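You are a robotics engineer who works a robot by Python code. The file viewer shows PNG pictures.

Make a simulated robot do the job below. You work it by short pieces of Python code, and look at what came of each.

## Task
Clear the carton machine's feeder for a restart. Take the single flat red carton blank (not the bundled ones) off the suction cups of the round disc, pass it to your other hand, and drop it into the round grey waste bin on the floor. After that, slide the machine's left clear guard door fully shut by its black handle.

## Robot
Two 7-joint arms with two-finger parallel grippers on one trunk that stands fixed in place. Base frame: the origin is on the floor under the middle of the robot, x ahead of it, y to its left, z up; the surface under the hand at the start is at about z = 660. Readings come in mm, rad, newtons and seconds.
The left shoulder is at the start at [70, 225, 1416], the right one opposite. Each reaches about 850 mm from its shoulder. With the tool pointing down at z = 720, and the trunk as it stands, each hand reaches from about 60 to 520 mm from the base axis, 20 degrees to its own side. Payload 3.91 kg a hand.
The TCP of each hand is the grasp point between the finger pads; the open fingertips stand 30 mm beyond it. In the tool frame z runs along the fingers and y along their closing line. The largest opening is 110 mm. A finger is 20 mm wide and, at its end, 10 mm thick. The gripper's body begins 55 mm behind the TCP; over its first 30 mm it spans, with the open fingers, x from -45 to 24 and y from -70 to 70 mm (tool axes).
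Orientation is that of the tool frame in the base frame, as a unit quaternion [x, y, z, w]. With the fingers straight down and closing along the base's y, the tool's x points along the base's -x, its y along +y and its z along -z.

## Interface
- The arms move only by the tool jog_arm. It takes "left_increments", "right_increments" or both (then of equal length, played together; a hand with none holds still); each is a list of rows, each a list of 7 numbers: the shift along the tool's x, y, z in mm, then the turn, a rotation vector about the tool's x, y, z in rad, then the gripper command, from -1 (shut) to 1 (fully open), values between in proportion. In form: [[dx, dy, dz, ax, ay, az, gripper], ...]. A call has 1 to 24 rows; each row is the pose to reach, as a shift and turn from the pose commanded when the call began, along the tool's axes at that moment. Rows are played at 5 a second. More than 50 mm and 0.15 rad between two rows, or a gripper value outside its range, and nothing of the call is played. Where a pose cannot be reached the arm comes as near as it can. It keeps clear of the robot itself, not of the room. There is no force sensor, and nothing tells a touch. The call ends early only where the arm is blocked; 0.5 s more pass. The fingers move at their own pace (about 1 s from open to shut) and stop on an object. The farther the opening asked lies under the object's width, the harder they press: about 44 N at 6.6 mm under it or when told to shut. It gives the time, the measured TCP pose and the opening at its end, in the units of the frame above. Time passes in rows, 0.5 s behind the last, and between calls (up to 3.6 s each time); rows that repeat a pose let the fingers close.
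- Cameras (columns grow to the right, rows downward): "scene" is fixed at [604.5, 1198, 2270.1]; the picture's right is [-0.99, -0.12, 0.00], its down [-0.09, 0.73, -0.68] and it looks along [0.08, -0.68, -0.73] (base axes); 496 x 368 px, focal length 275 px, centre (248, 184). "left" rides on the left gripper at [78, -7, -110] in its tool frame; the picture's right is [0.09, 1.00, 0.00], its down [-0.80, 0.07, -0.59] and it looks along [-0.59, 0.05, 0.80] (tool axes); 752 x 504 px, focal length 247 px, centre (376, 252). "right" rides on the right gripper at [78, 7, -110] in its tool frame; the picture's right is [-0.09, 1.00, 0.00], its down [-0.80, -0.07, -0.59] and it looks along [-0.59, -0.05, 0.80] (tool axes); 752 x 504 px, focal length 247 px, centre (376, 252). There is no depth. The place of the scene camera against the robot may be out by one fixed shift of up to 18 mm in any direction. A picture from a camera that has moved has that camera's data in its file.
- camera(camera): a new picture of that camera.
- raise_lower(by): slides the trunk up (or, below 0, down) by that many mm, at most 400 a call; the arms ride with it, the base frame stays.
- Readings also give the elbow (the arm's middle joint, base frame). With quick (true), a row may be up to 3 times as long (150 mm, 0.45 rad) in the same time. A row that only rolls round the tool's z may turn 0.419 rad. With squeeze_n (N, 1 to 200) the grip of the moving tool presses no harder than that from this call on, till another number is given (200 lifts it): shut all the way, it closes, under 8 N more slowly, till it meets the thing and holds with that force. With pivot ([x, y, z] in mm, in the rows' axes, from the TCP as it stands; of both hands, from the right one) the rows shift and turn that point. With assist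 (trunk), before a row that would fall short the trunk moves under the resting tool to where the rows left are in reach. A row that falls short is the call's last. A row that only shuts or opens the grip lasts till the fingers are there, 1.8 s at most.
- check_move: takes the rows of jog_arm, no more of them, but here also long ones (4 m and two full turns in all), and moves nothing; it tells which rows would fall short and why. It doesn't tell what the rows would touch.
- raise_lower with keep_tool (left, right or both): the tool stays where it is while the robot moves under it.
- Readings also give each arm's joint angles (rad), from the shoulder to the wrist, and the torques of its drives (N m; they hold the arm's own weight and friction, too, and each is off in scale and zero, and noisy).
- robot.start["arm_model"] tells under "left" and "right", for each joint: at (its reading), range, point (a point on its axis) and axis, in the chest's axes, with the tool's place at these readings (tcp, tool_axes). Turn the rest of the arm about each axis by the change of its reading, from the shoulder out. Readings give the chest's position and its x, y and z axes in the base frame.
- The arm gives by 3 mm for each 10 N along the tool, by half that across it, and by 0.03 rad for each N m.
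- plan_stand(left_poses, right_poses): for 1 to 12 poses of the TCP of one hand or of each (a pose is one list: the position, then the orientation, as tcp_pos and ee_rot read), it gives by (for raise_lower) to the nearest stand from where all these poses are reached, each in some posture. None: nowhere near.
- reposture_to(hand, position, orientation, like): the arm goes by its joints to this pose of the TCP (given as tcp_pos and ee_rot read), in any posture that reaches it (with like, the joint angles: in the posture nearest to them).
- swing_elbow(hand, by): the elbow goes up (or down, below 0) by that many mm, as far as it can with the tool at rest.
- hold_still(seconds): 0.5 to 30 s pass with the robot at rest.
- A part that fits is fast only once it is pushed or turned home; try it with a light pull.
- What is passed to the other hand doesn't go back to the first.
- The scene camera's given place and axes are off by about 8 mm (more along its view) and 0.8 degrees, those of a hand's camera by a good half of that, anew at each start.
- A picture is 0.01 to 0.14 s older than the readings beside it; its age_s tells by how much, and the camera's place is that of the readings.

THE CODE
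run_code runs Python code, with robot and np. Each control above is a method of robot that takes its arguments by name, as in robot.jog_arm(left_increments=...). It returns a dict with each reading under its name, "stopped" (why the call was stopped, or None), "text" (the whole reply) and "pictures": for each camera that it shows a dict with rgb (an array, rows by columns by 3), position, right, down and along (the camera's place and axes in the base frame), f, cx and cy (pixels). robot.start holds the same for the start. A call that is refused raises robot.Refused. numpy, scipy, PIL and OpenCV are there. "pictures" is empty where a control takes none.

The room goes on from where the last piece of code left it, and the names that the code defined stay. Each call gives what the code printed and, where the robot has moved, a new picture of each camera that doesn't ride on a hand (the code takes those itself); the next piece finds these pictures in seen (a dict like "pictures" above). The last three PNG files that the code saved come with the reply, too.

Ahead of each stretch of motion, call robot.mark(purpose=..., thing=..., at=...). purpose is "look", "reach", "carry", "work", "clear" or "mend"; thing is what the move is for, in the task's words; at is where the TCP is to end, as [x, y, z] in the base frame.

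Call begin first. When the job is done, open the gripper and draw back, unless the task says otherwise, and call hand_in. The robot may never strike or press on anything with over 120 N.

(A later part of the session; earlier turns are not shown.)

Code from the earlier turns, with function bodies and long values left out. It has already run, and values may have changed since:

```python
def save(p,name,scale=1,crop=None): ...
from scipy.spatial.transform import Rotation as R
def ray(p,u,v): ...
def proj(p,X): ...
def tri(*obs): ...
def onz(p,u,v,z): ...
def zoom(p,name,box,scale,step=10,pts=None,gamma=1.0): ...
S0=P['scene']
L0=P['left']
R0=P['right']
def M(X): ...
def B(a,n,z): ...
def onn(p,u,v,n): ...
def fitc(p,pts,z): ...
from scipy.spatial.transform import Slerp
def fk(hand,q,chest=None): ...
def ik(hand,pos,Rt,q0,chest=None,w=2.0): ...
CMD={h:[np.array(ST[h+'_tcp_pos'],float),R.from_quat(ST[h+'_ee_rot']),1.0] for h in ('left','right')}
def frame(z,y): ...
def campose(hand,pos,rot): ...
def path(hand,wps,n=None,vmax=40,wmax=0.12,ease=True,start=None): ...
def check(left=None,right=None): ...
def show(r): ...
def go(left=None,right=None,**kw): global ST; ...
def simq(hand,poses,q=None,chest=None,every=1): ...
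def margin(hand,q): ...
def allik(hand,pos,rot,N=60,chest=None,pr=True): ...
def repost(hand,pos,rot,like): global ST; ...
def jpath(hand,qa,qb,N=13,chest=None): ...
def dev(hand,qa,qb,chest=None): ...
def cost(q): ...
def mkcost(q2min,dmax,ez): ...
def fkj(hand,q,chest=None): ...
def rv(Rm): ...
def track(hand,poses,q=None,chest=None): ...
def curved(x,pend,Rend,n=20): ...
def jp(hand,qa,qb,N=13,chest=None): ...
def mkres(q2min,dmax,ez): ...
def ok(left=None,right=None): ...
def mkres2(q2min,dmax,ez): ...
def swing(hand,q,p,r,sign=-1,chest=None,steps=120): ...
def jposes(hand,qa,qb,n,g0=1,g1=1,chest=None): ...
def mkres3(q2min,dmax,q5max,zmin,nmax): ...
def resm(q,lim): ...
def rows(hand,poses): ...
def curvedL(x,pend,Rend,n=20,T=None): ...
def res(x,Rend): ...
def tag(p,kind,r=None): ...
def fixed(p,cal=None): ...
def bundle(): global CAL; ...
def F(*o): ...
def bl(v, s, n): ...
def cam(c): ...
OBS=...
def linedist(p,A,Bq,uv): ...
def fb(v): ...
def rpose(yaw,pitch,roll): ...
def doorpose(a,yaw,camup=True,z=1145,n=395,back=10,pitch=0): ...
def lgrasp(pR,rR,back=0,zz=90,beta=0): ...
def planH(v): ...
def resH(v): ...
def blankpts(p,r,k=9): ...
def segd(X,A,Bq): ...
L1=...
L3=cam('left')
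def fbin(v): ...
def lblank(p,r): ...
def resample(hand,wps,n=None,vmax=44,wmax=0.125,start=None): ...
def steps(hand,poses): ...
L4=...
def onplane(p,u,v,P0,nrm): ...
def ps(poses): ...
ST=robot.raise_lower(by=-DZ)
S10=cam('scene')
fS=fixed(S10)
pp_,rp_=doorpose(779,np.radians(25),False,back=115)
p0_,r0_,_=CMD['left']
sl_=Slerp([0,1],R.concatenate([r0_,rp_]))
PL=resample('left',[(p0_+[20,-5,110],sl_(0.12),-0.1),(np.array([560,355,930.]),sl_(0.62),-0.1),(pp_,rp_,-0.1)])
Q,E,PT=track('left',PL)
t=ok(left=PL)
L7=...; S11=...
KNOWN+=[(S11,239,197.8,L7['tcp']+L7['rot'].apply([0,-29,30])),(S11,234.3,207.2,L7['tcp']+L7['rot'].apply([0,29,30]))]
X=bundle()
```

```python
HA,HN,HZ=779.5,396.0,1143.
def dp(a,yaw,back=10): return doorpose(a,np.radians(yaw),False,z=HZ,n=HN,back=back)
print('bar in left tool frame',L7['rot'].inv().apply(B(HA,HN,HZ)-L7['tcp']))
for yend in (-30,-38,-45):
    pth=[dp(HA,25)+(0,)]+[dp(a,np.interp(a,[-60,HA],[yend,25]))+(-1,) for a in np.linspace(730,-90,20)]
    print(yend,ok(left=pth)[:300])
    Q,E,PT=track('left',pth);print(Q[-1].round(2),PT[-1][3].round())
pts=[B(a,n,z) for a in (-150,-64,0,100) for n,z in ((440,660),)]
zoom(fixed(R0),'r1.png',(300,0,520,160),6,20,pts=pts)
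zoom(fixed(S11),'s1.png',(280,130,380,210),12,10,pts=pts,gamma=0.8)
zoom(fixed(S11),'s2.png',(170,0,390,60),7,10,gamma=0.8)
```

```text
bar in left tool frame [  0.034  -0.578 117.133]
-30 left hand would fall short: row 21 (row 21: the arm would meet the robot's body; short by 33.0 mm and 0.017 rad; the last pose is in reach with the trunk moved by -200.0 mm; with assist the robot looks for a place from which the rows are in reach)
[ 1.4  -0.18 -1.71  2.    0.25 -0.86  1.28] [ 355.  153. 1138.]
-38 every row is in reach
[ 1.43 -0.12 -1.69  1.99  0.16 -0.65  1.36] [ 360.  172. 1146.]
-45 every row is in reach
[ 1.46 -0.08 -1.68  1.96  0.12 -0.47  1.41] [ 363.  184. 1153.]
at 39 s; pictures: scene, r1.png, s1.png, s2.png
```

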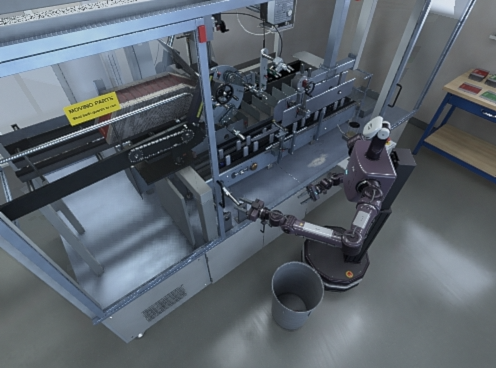

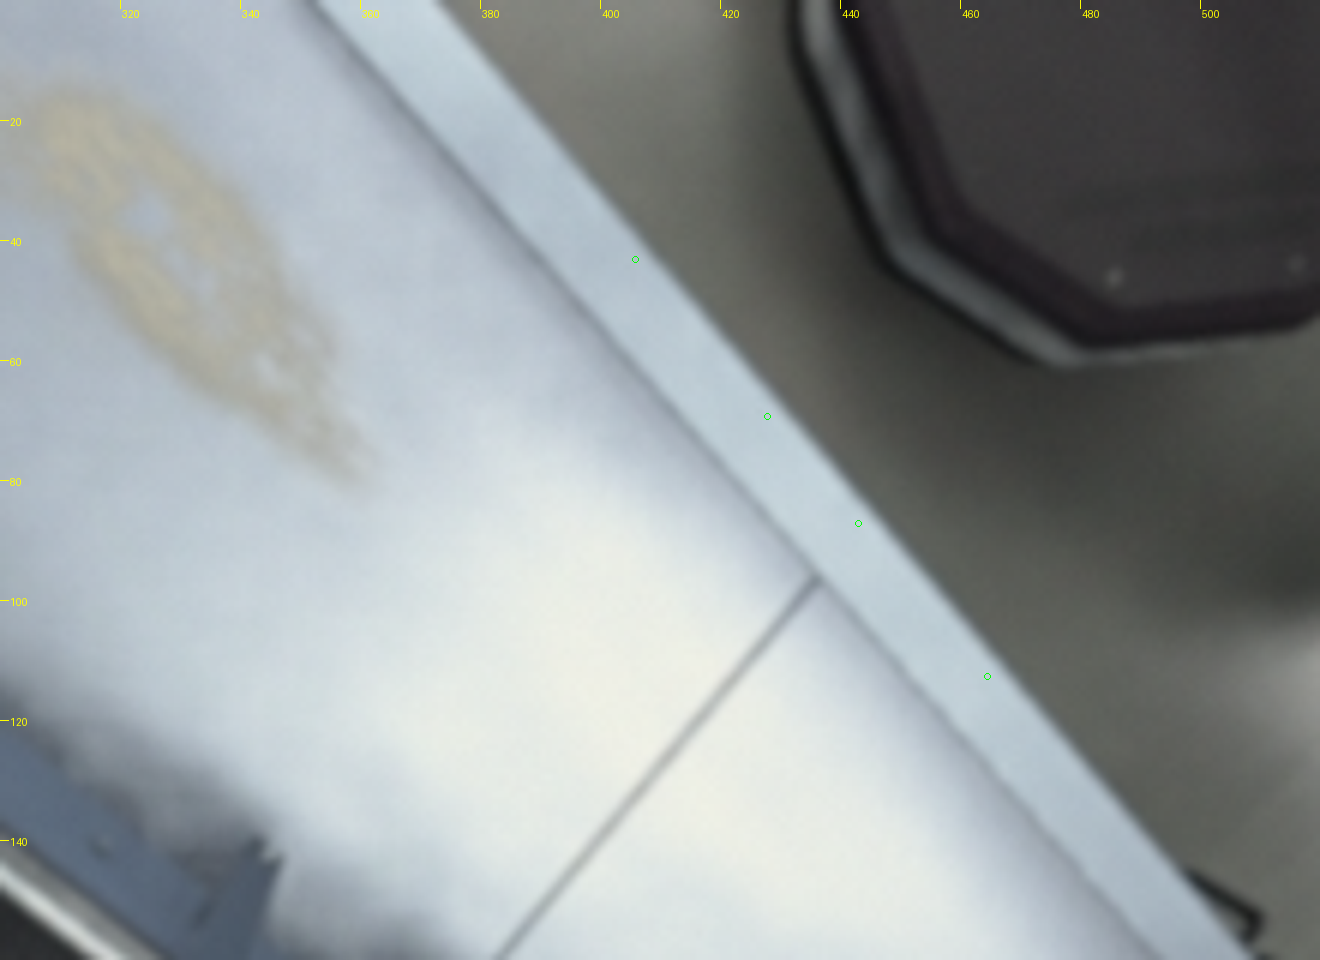

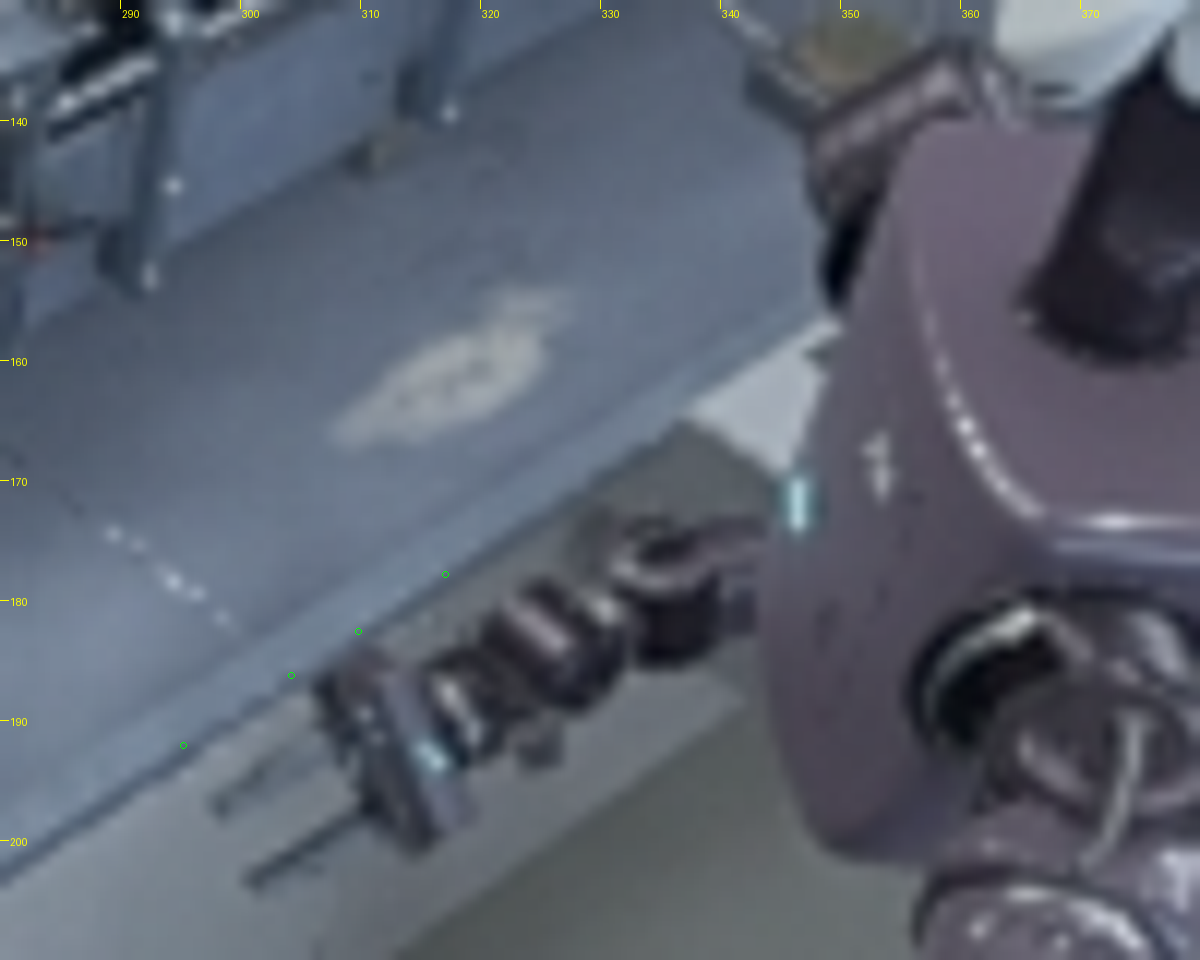

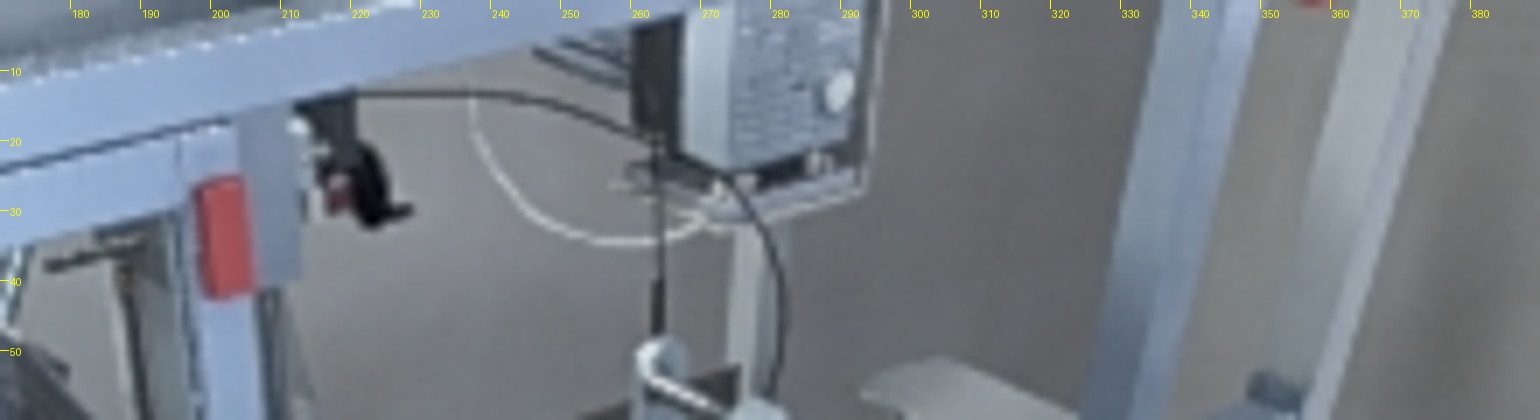

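```python
pg,rg_=dp(HA,25)
PL=resample('left',[(pg,rg_,-0.3)],vmax=30)
PL=PL+[(pg,rg_,-1)]
robot.mark(purpose='reach',thing="black handle of the left clear guard door",at=[float(v) for v in pg])
go(left=PL[:-1])
L8=cam('left');save(L8,'l.png',2)
print('bar in left tool frame',L8['rot'].inv().apply(B(HA,HN,HZ)-L8['tcp']))
```

```text
left tcp [822.8, 271.7, 1141.5] M [ 774.9  387.7 1141.5] gap 38.8 q [1.541, 0.801, -1.663, 1.107, 0.113, 0.045, 1.599] elbow [290.5, 425.9, 1175.2] err [ 0.3 -0.7 -1.5] 0.005
   torques [19.73, 1.48, 8.27, -1.08, 1.88, -0.1, -0.31]
right tcp [351.3, -44.0, 824.2] M [218.  278.9 824.2] gap 44.3 q [-0.806, 0.065, -0.164, 2.175, -0.414, -0.108, 1.937] elbow [-131.0, -241.3, 960.9] err [-3.7  1.  -0.8] 0.003
   torques [-0.08, -1.34, -0.21, 8.71, -0.21, 1.11, -0.28]
stopped None clock 40.8 chest [4.0, 2.1, 1185.2]
bar in left tool frame [-1.501  0.653  9.481]
at 41 s; pictures: scene, l.png
```

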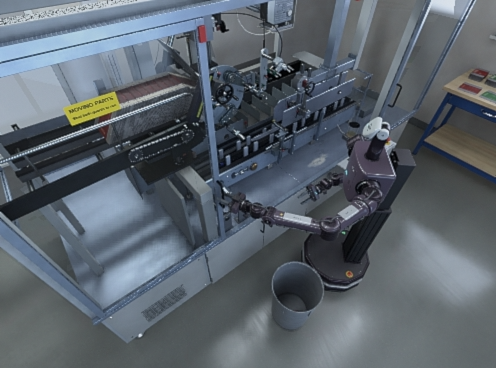

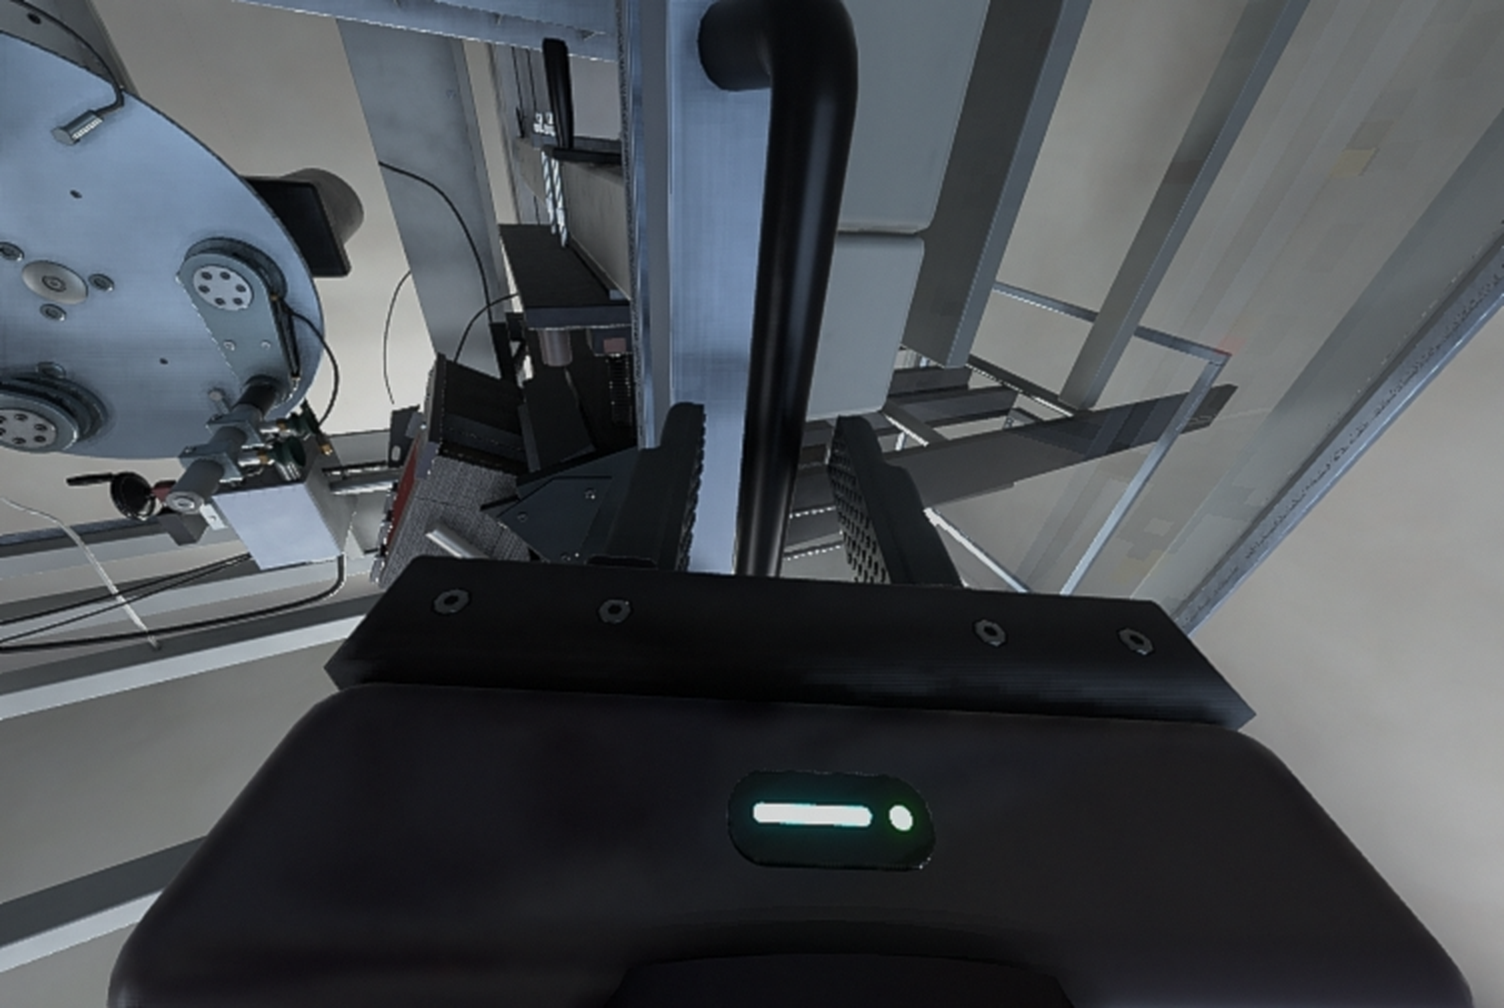

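```python
def edges(p,v,u0,u1):
    g=p['rgb'].astype(float).mean(2)[v-1:v+2].mean(0)[u0:u1]
    d=np.diff(g);i=np.argmin(d);j=np.argmax(d)
    def sub(k,s):
        w=np.maximum(s*d[k-2:k+3],0);return u0+1+k+float(w@np.arange(-2,3)/w.sum())
    return sub(i,-1),sub(j,1)
for v in (65,80,90,110,130,150):
    a=edges(L7,v,365,412);b=edges(L8,v,368,436)
    print(v,np.round(a,1),np.round(b,1),round((b[1]-b[0])/(a[1]-a[0]),3))
print(L7['rot'].inv().apply(L8['tcp']-L7['tcp']))
print('foot',F((L7,368,41.5),(L8,361,21)),M(F((L7,368,41.5),(L8,361,21))[0]))
zoom(fixed(L8),'l1.png',(310,0,460,290),4.8,10,gamma=0.7,pts=[B(HA+da,HN,z) for da in (-8,8) for z in (1049,1080,1110,1143)]+[B(778,434.5,1049)])
S12=cam('scene');zoom(fixed(S12),'s1.png',(205,170,265,220),18,5,gamma=0.7)
```

```text
65 [380.9 402.1] [384.6 426.2] 1.969
80 [379.8 400.1] [383.5 423.7] 1.98
90 [378.9 398.9] [382.5 422.1] 1.983
110 [377.4 396.6] [380.9 418.9] 1.974
130 [375.6 394.2] [379.3 415.6] 1.951
150 [374.2 391.7] [377.5 412.3] 1.986
[  1.558  -1.211 107.655]
foot (array([ 808.553,  259.465, 1053.954]), [1.0, 1.0]) [ 756.217  386.285 1053.954]
at 41 s; pictures: l1.png, s1.png
```

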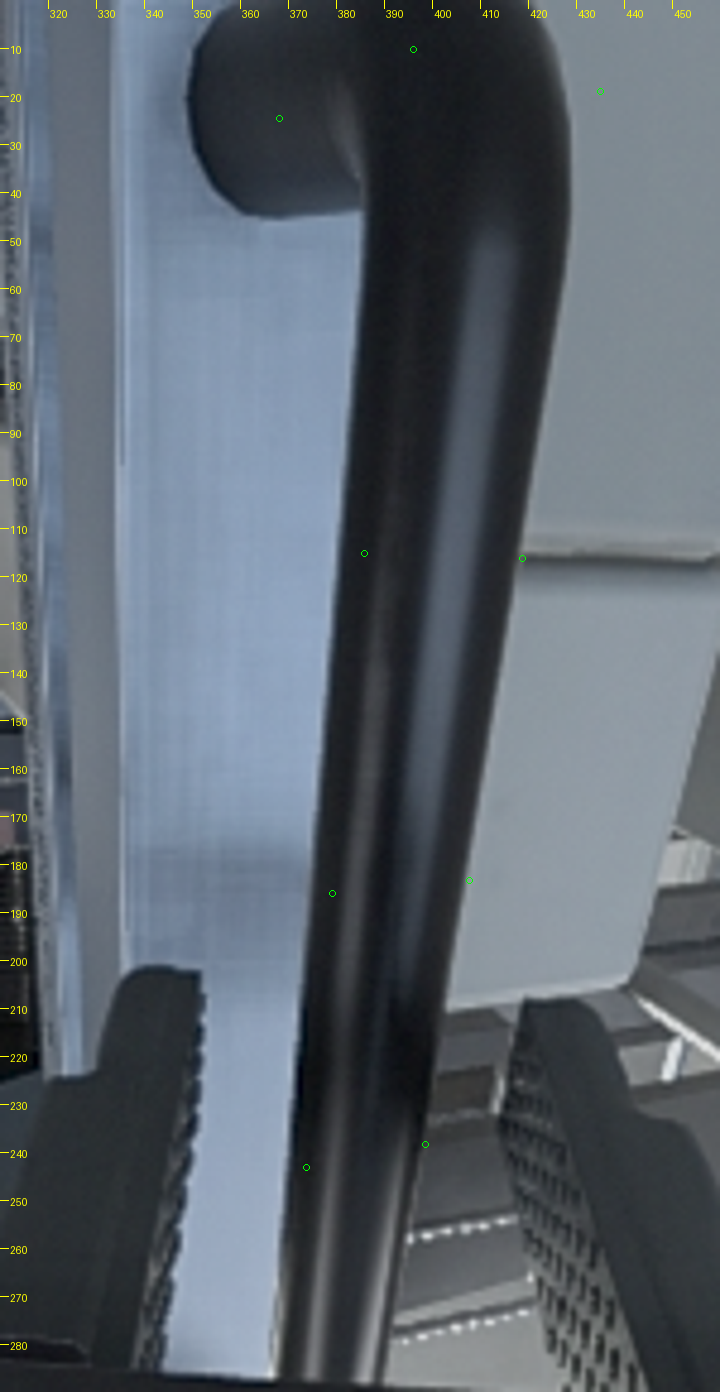

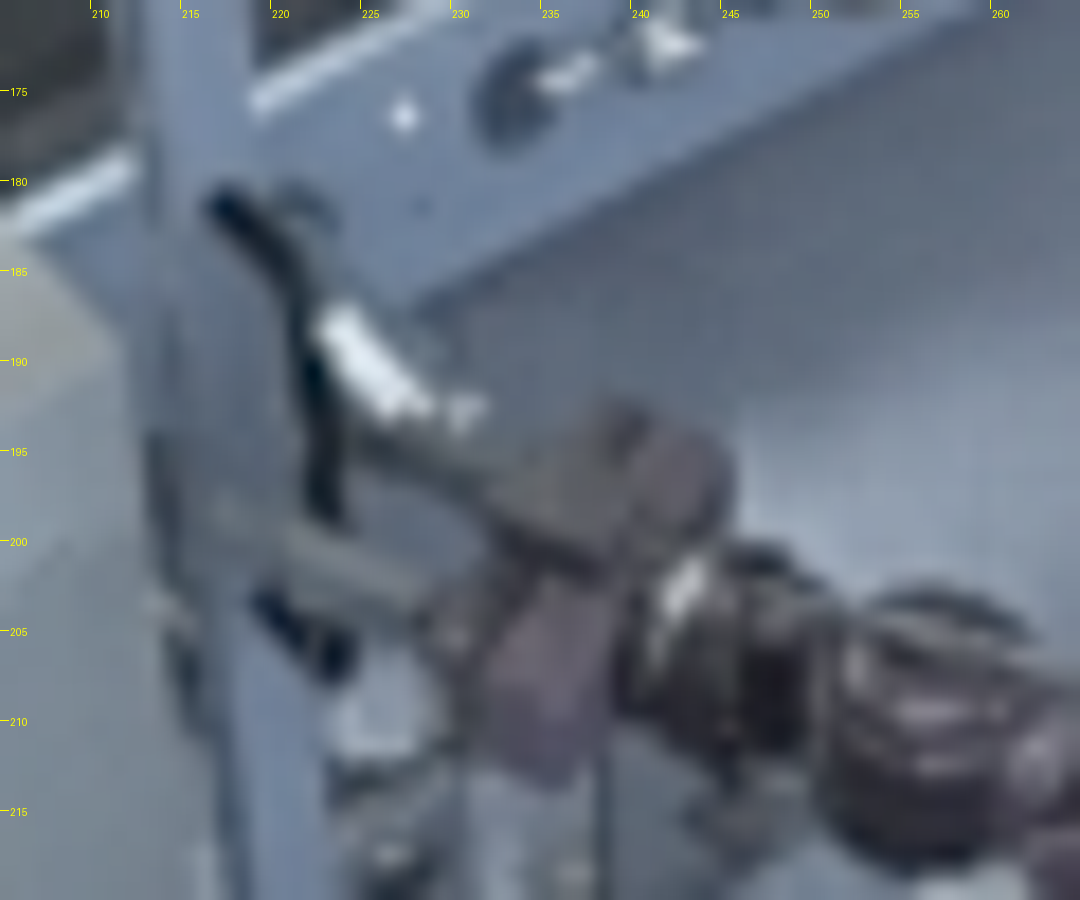

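```python
p,r,g=CMD['left']
go(left=[(p,r,-1)],squeeze_n=30)
for pic,a,b in ((L0,(246,62),(370,198)),(R0,(373,0),(565,227)),(S0,(336,165),(206,252))):
    A=M(onz(fixed(pic),*a,660));Bq=M(onz(fixed(pic),*b,660));print(A.round(1),Bq.round(1),np.degrees(np.arctan2(Bq[1]-A[1],Bq[0]-A[0])).round(2))
for pic,a,b in ((L0,(240,73),(318,157)),(R0,(351,0),(436.5,96))):
    A=M(onz(fixed(pic),*a,660));Bq=M(onz(fixed(pic),*b,660));print(A.round(1),Bq.round(1),np.degrees(np.arctan2(Bq[1]-A[1],Bq[0]-A[0])).round(2))
fS=fixed(S12)
for nm,uv,n in (('rh top',(401.3,86.5),394),('rh low',(392.5,106.7),394),('lh low',(223.7,207),394),('switch bottom L',(355.5,0.7),425),('switch bottom R',(359,0.5),425),('lred bottom L',(200,42.7),425),('lred bottom R',(206.5,41.7),425)):
    print(nm,M(onn(fS,*uv,n)).round())
```

```text
left tcp [822.5, 272.0, 1141.7] M [ 774.9  387.2 1141.7] gap 15.8 q [1.539, 0.801, -1.662, 1.108, 0.11, 0.047, 1.602] elbow [294.3, 426.7, 1175.3] err [-0.  -0.4 -1.3] 0.004
   torques [20.02, 2.5, 7.93, -1.97, 1.91, -0.4, -0.24]
right tcp [351.4, -44.4, 824.2] M [217.8 279.3 824.2] gap 44.3 q [-0.805, 0.066, -0.164, 2.175, -0.414, -0.11, 1.937] elbow [-131.7, -240.9, 961.4] err [-3.6  0.6 -0.8] 0.003
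   torques [0.14, -1.96, -0.27, 8.98, -0.14, 1.15, -0.34]
stopped None clock 42.3 chest [3.8, 1.6, 1185.2]
[231.5 437.2 660. ] [754.6 436.2 660. ] -0.11
[-268.7  434.3  660. ] [736.3 429.7 660. ] -0.26
[-392.4  444.7  660. ] [920.5 430.1 660. ] -0.64
[234.6 471.8 660. ] [530.8 474.3 660. ] 0.48
[-309.8  469.3  660. ] [  1.9 466.6 660. ] -0.5
rh top [-890.  394. 1233.]
rh low [-892.  394. 1058.]
lh low [ 779.  394. 1053.]
switch bottom L [ -41.  425. 1911.]
switch bottom R [ -69.  425. 1908.]
lred bottom L [ 793.  425. 1911.]
lred bottom R [ 768.  425. 1908.]
at 42 s; pictures: scene
```

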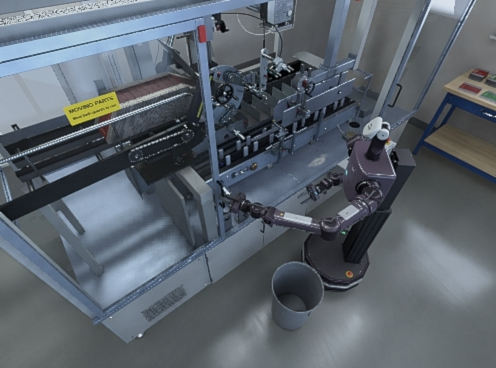

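```python
bar0=CMD['left'][0]+CMD['left'][1].apply([0,0,7]);A0,N0,Z0=M(bar0);print(A0,N0,Z0)
def dq(a):
    yaw=np.interp(a,[0,A0],[-40,25])
    return doorpose(a,np.radians(yaw),False,z=Z0,n=N0+(A0-a)*0.003,back=7)+(-1,)
v=np.ones(24);v[:4]=[0.15,0.35,0.6,0.85];v[-4:]=[0.85,0.6,0.35,0.15]
aa=A0-(A0-25)*np.cumsum(v)/v.sum()
PL=[dq(a) for a in aa];print(steps('left',PL))
t=ok(left=PL);print(t)
if t.startswith('every'):
    robot.mark(purpose='work',thing="left clear guard door (slide it shut by its black handle)",at=[float(v) for v in dq(-33)[0]])
    go(left=PL)
    L9=cam('left');save(L9,'l.png',2)
    S13=cam('scene');save(S13,'s.png',3)
    zoom(fixed(S13),'s1.png',(320,0,400,50),14,5)
```

```text
778.2321452147779 393.28107663889006 1143.0
(np.float64(37.5), np.float64(0.055), 24)
every row is in reach
left tcp [297.5, -254.4, 1141.6] M [  31.5  390.2 1141.6] gap 15.8 q [1.491, 0.257, -1.677, 2.145, 0.124, -0.443, 1.424] elbow [365.0, 283.5, 1159.1] err [ 1.7  1.4 -1.4] 0.012
   torques [11.71, -2.36, 8.55, 2.14, 2.17, 0.98, -0.44]
right tcp [351.6, -44.4, 824.1] M [218.  279.4 824.1] gap 44.3 q [-0.803, 0.065, -0.164, 2.168, -0.414, -0.105, 1.936] elbow [-130.0, -242.7, 963.0] err [-3.4  0.6 -0.9] 0.003
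   torques [-0.6, -2.38, -0.42, 9.21, -0.2, 1.02, -0.3]
stopped None clock 47.6 chest [2.8, -0.0, 1186.9]
at 48 s; pictures: scene, l.png, s.png, s1.png
```

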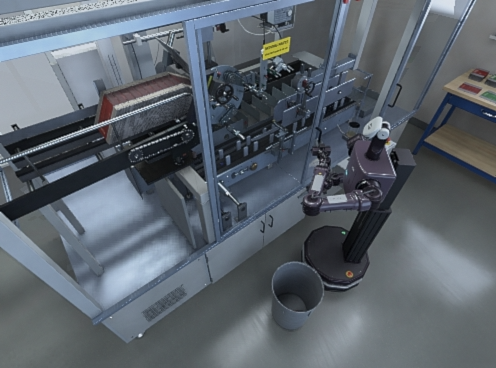

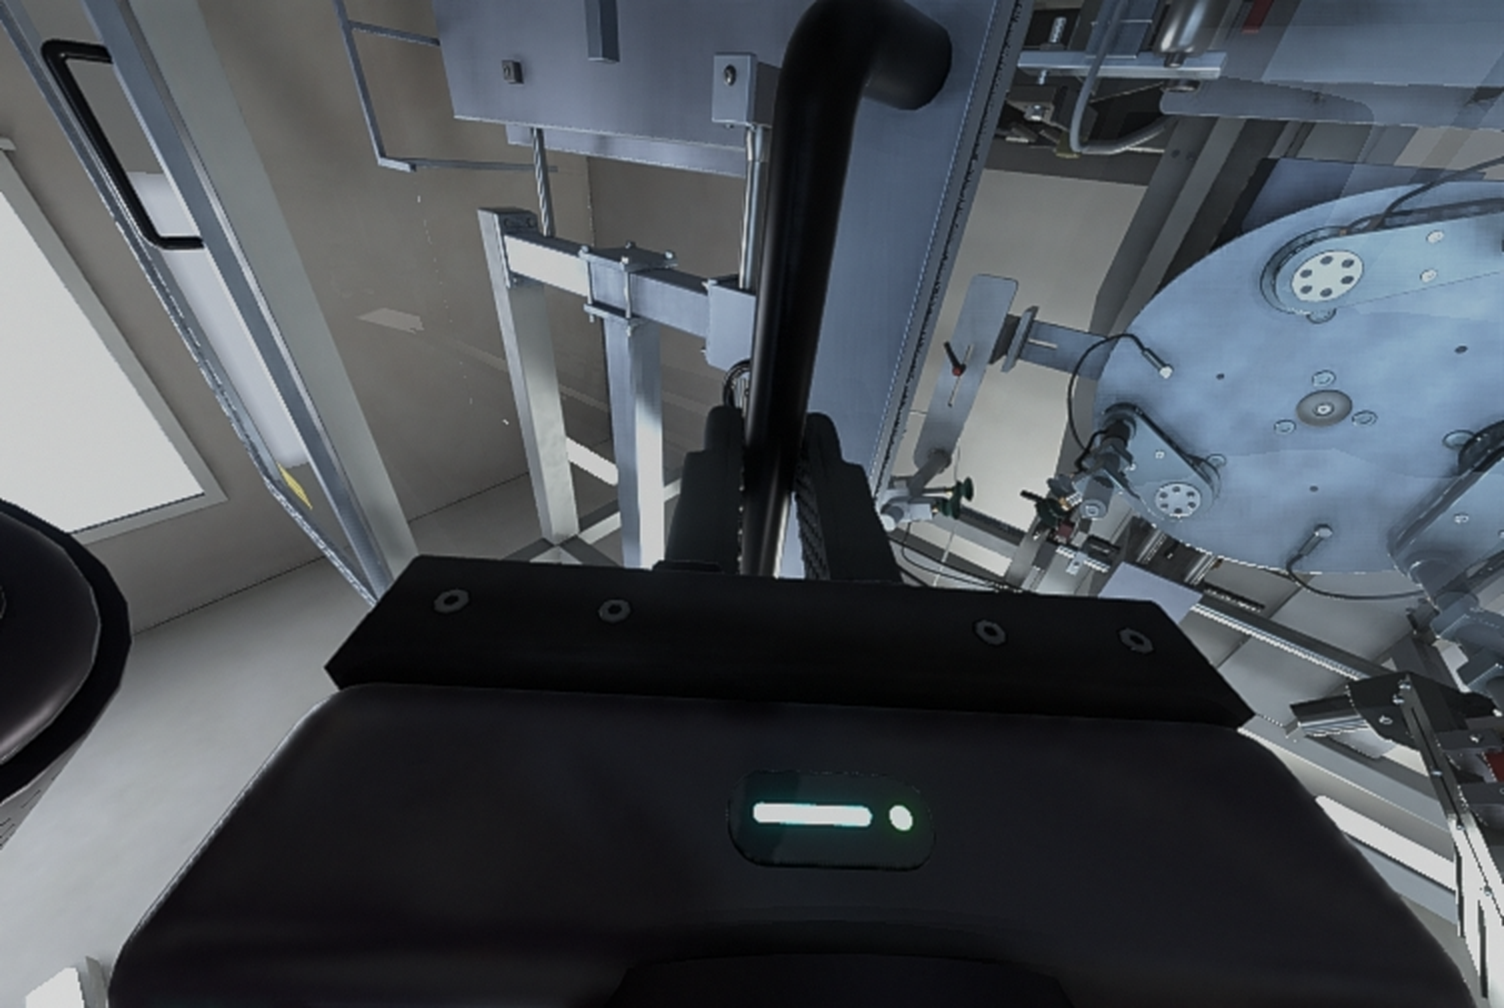

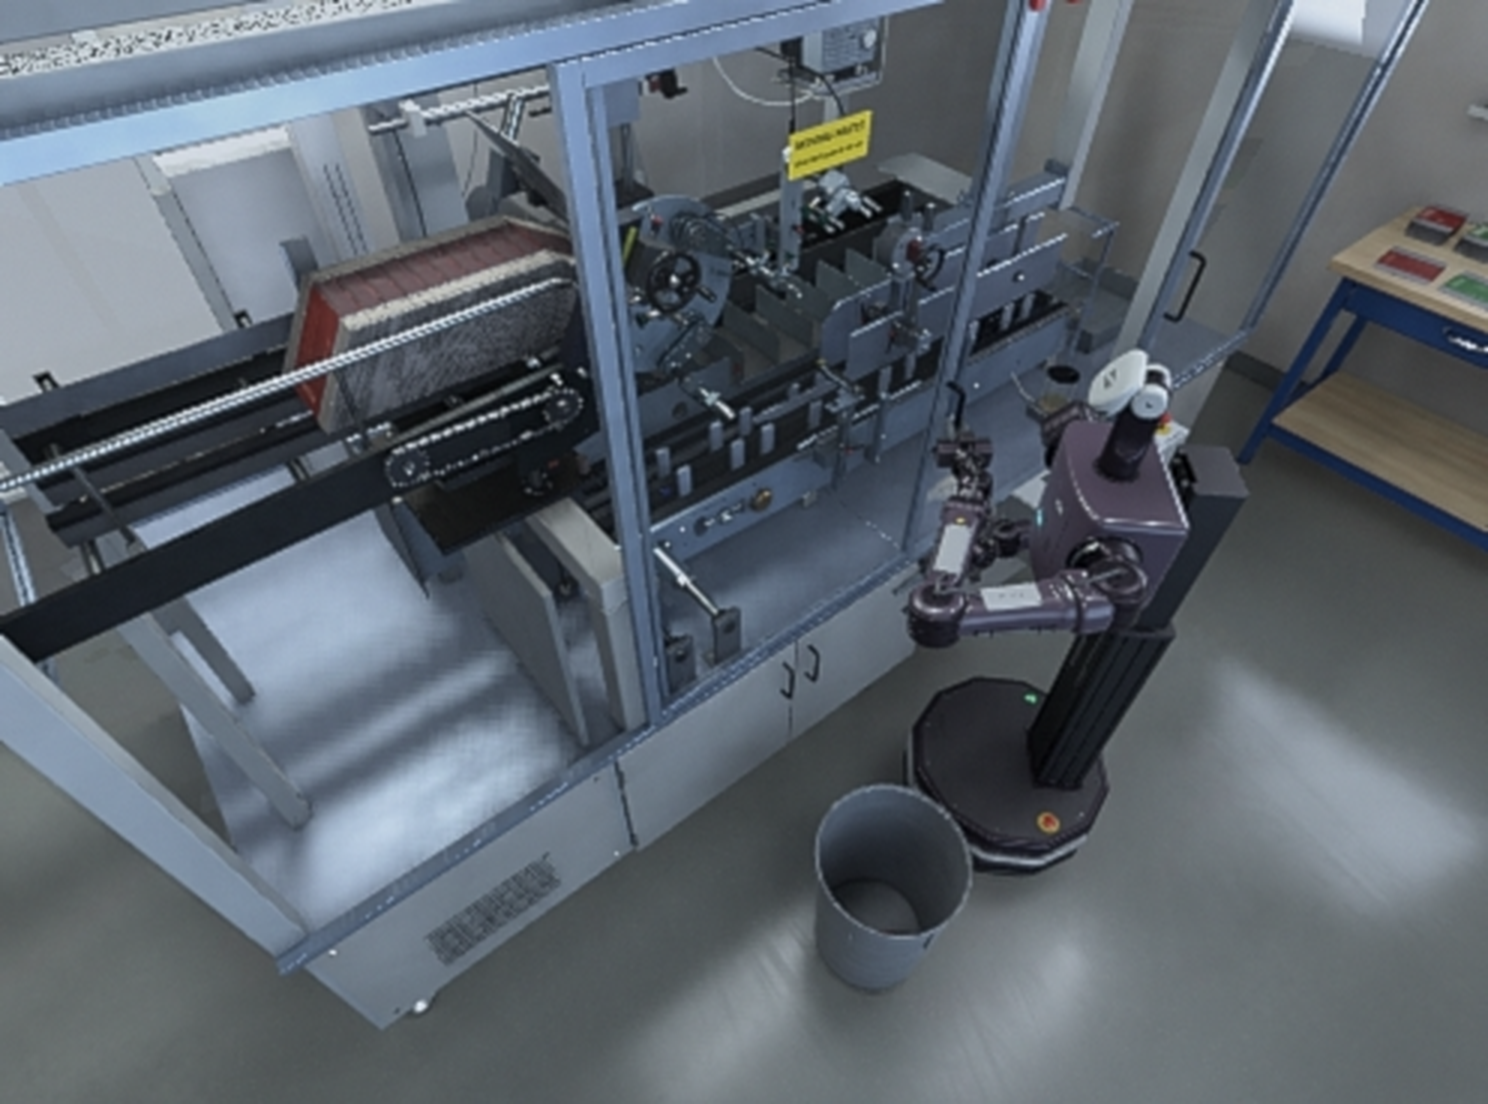

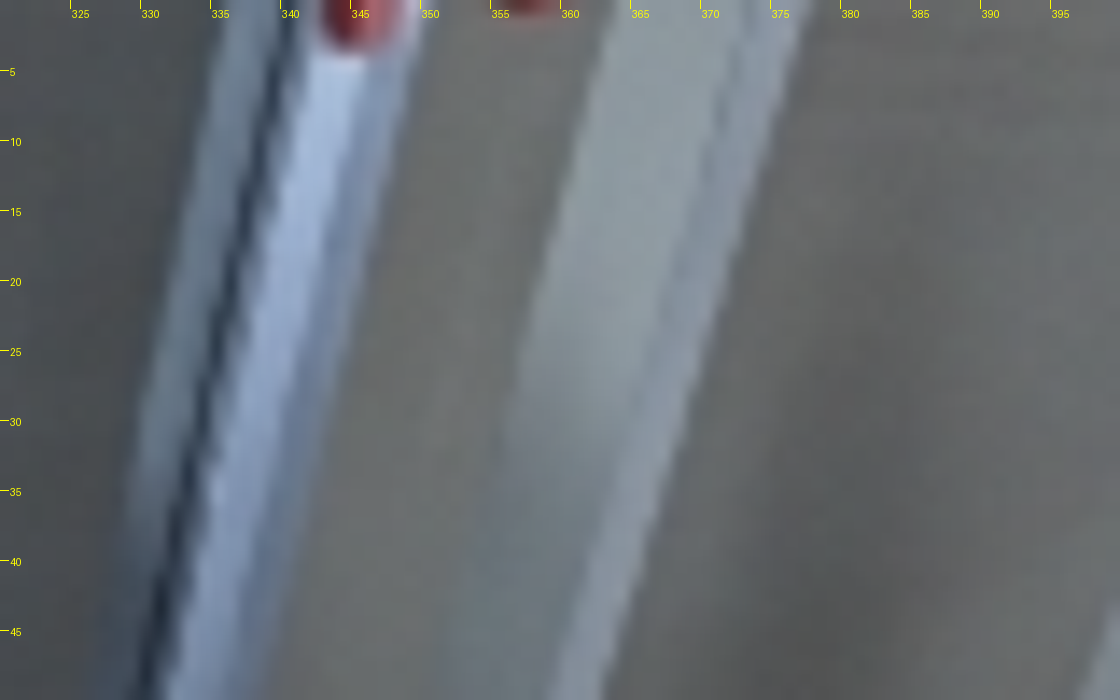

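```python
print('right handle',M(F((S13,392.5,106.7),(L9,25,24))[0]),M(F((S13,401.3,86.5),(L9,79,121))[0]))
fS=fixed(S13)
print([M(onn(fS,u,0.5,425)).round() for u in (343,348.8,354.5,360)])
def bar_a():
    p=np.array(ST['left_tcp_pos'])+R.from_quat(ST['left_ee_rot']).apply([0,0,7]);return M(p)
print(bar_a())
def goq(PL):
    global ST
    r=robot.jog_arm(left_increments=rows('left',PL));ST=r;CMD['left']=list(PL[-1]);return r
r=goq([dq(a) for a in (20,11,1,-8,-15,-20)]);acmd=-20
print(acmd,bar_a().round(1),r['left_joint torques'],r['stopped'])
while bar_a()[0]-acmd<5 and acmd>-62 and not r['stopped']:
    r=goq([dq(acmd-3.5),dq(acmd-7)]);acmd-=7
    print(acmd,bar_a().round(1),r['left_joint torques'],r['left_finger_gap'],r['stopped'])
show(ST)
L10=cam('left');save(L10,'l.png',2)
S14=cam('scene');save(S14,'s.png',3)
zoom(fixed(S14),'s1.png',(320,0,400,50),14,5)
```

```text
right handle [-906.29   398.907 1049.67 ] [-902.26   399.065 1227.419]
[array([  55.,  425., 1925.]), array([  12.,  425., 1919.]), array([ -33.,  425., 1913.]), array([ -77.,  425., 1906.])]
[  27.258  395.741 1141.57 ]
-20 [ -18.3  395.1 1141.5] [11.24, -2.52, 8.44, 1.25, 1.94, 1.43, -0.23] None
-27 [ -24.   394.2 1142.5] [11.25, -2.9, 8.78, 1.73, 2.06, 1.35, -0.33] 15.8 None
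-34 [ -39.5  394.7 1141.6] [11.85, 1.88, 9.04, -0.31, 1.95, 0.02, -0.12] 15.8 None
-41 [ -39.7  394.8 1141.6] [11.61, -2.13, 10.64, 0.35, 2.3, 0.49, -0.07] 15.8 None
-48 [ -40.1  393.8 1142.5] [10.41, -7.0, 9.01, 3.57, 2.02, 2.06, -0.29] 15.8 None
left tcp [248.7, -300.5, 1142.5] M [ -35.6  388.4 1142.5] gap 15.8 q [1.475, 0.038, -1.681, 2.065, 0.138, -0.543, 1.41] elbow [370.4, 216.7, 1153.7] err [ 4.2  7.  -0.5] 0.008
   torques [10.41, -7.0, 9.01, 3.57, 2.02, 2.06, -0.29]
right tcp [353.1, -42.4, 824.7] M [220.4 279.1 824.7] gap 44.3 q [-0.805, 0.068, -0.166, 2.173, -0.41, -0.106, 1.937] elbow [-132.5, -240.8, 963.2] err [-1.9  2.6 -0.3] 0.005
   torques [-0.45, -1.31, -0.52, 9.26, -0.07, 1.2, -0.38]
stopped None clock 52.0 chest [5.7, 2.3, 1185.1]
at 52 s; pictures: scene, l.png, s.png, s1.png
```

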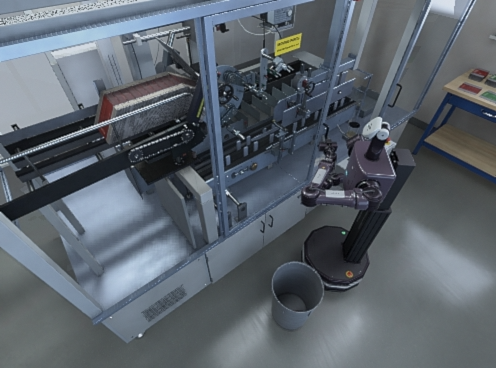

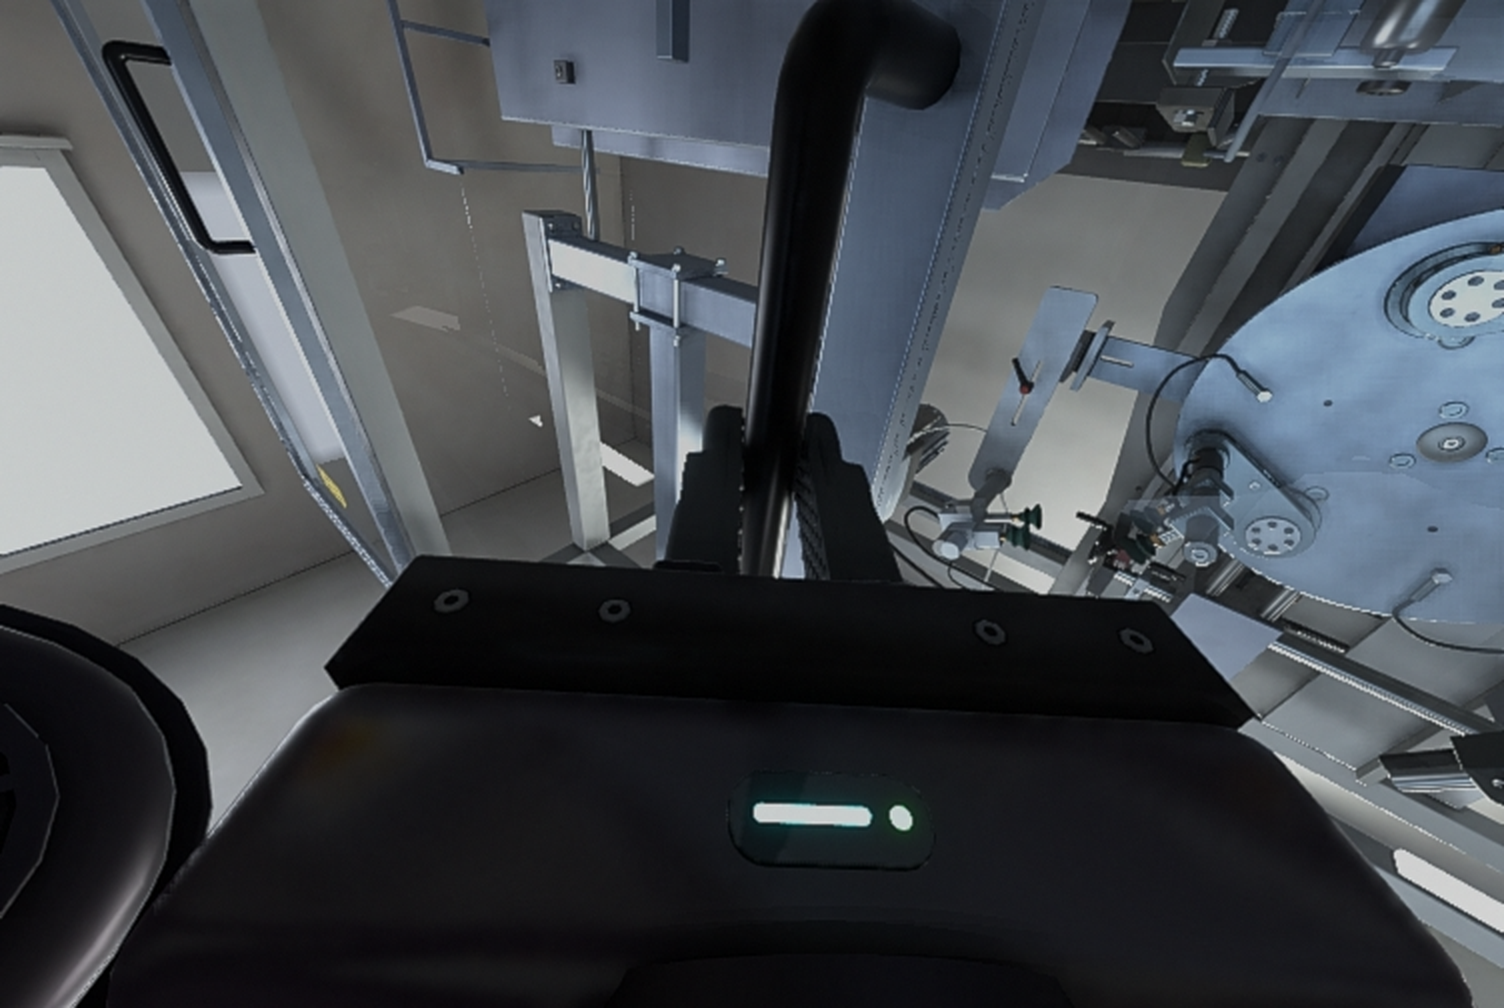

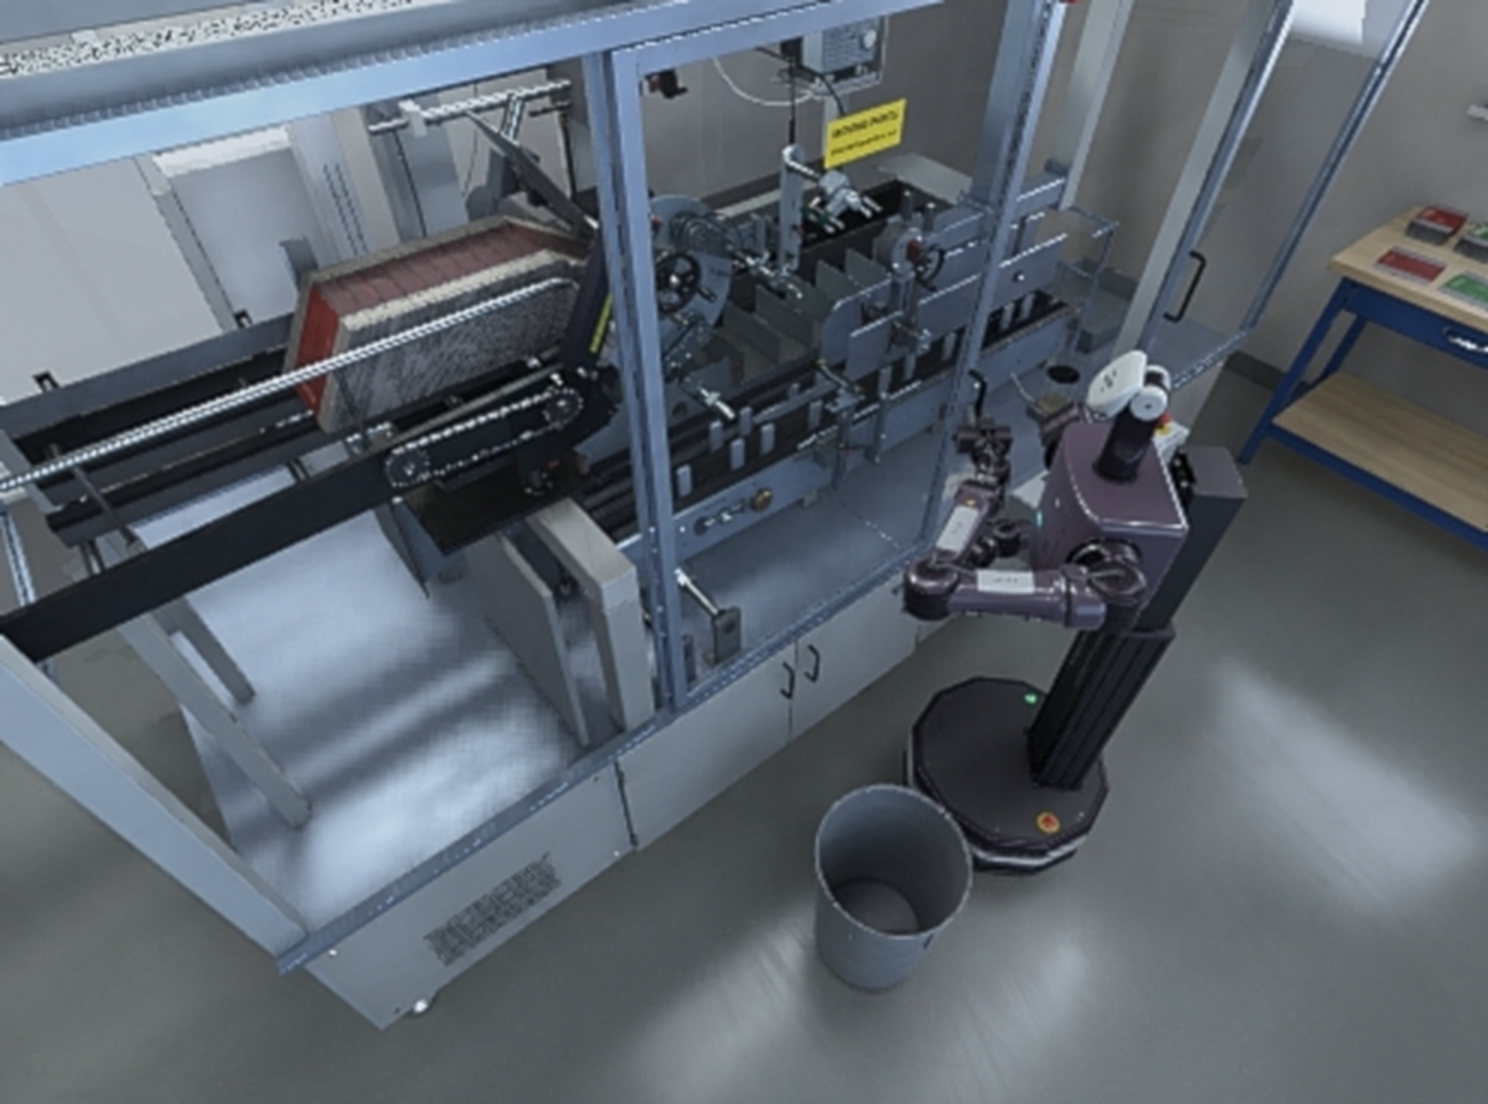

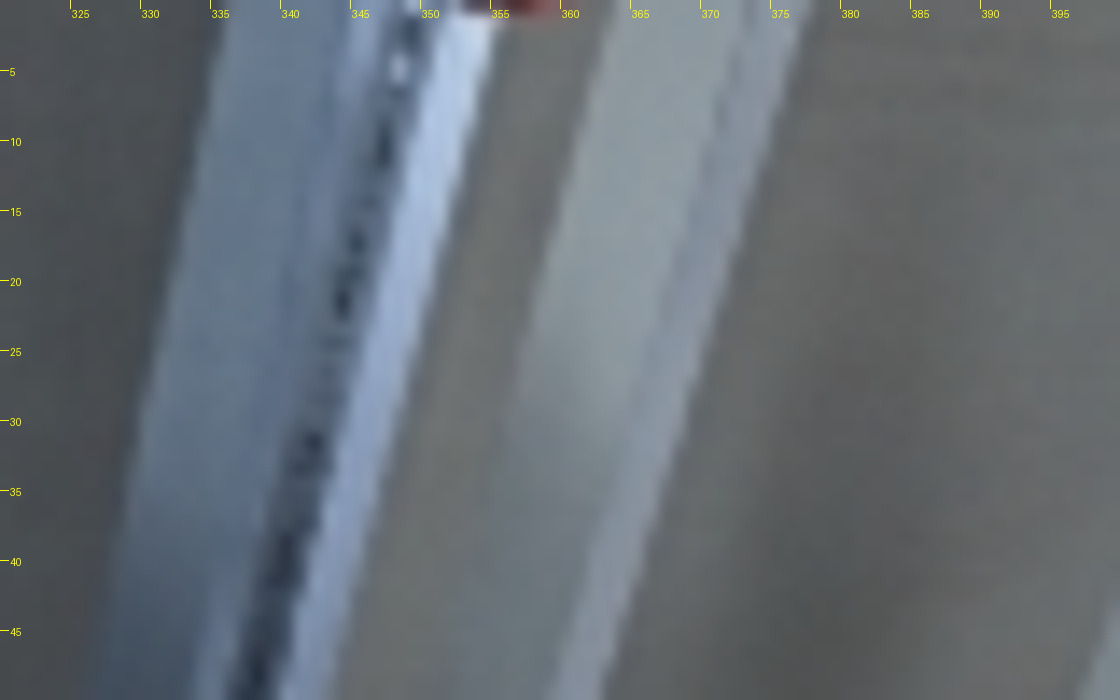

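```python
pe,re_,_=dq(-41)
zt=re_.apply([0,0,1])
pout=pe-130*zt+np.array([25,0,0])
first=[(pe,re_,-1),(pe,re_,-0.42)]
rest=resample('left',[(pe-50*zt,re_,-0.42),(pout,re_,1.0)],vmax=30,start=(pe,re_,-0.42))
for p,r,g in rest: print(M(p).round(),round(g,2))
PL=first+rest
t=ok(left=PL);print(t)
if t.startswith('every'):
    robot.mark(purpose='clear',thing="black handle of the left clear guard door",at=[float(v) for v in pout])
    go(left=PL)
    L11=cam('left');save(L11,'l.png',2)
    S15=cam('scene');save(S15,'s.png',3)
    zoom(fixed(S15),'s1.png',(320,0,400,50),14,5)
```

```text
[ -31.  382. 1143.] -0.42
[ -19.  367. 1143.] -0.42
[  -2.  349. 1143.] -0.35
[  17.  334. 1143.] 0.08
[  38.  321. 1143.] 0.5
[  56.  312. 1143.] 0.84
[  65.  308. 1143.] 1.0
every row is in reach
left tcp [263.6, -171.5, 1141.0] M [  65.9  307.5 1141. ] gap 110.0 q [1.503, 0.552, -1.731, 2.423, 0.155, -0.37, 1.374] elbow [334.3, 364.5, 1167.5] err [ 0.2  1.5 -2. ] 0.006
   torques [10.63, 1.45, 6.6, 0.26, 1.92, 0.25, -0.3]
right tcp [352.8, -43.8, 824.8] M [219.2 279.9 824.8] gap 44.3 q [-0.799, 0.068, -0.166, 2.166, -0.41, -0.105, 1.937] elbow [-131.9, -242.1, 964.1] err [-2.2  1.2 -0.2] 0.002
   torques [-0.25, -2.0, -0.31, 9.25, -0.2, 1.13, -0.33]
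stopped None clock 55.2 chest [1.9, -0.2, 1186.2]
at 55 s; pictures: scene, l.png, s.png, s1.png
```

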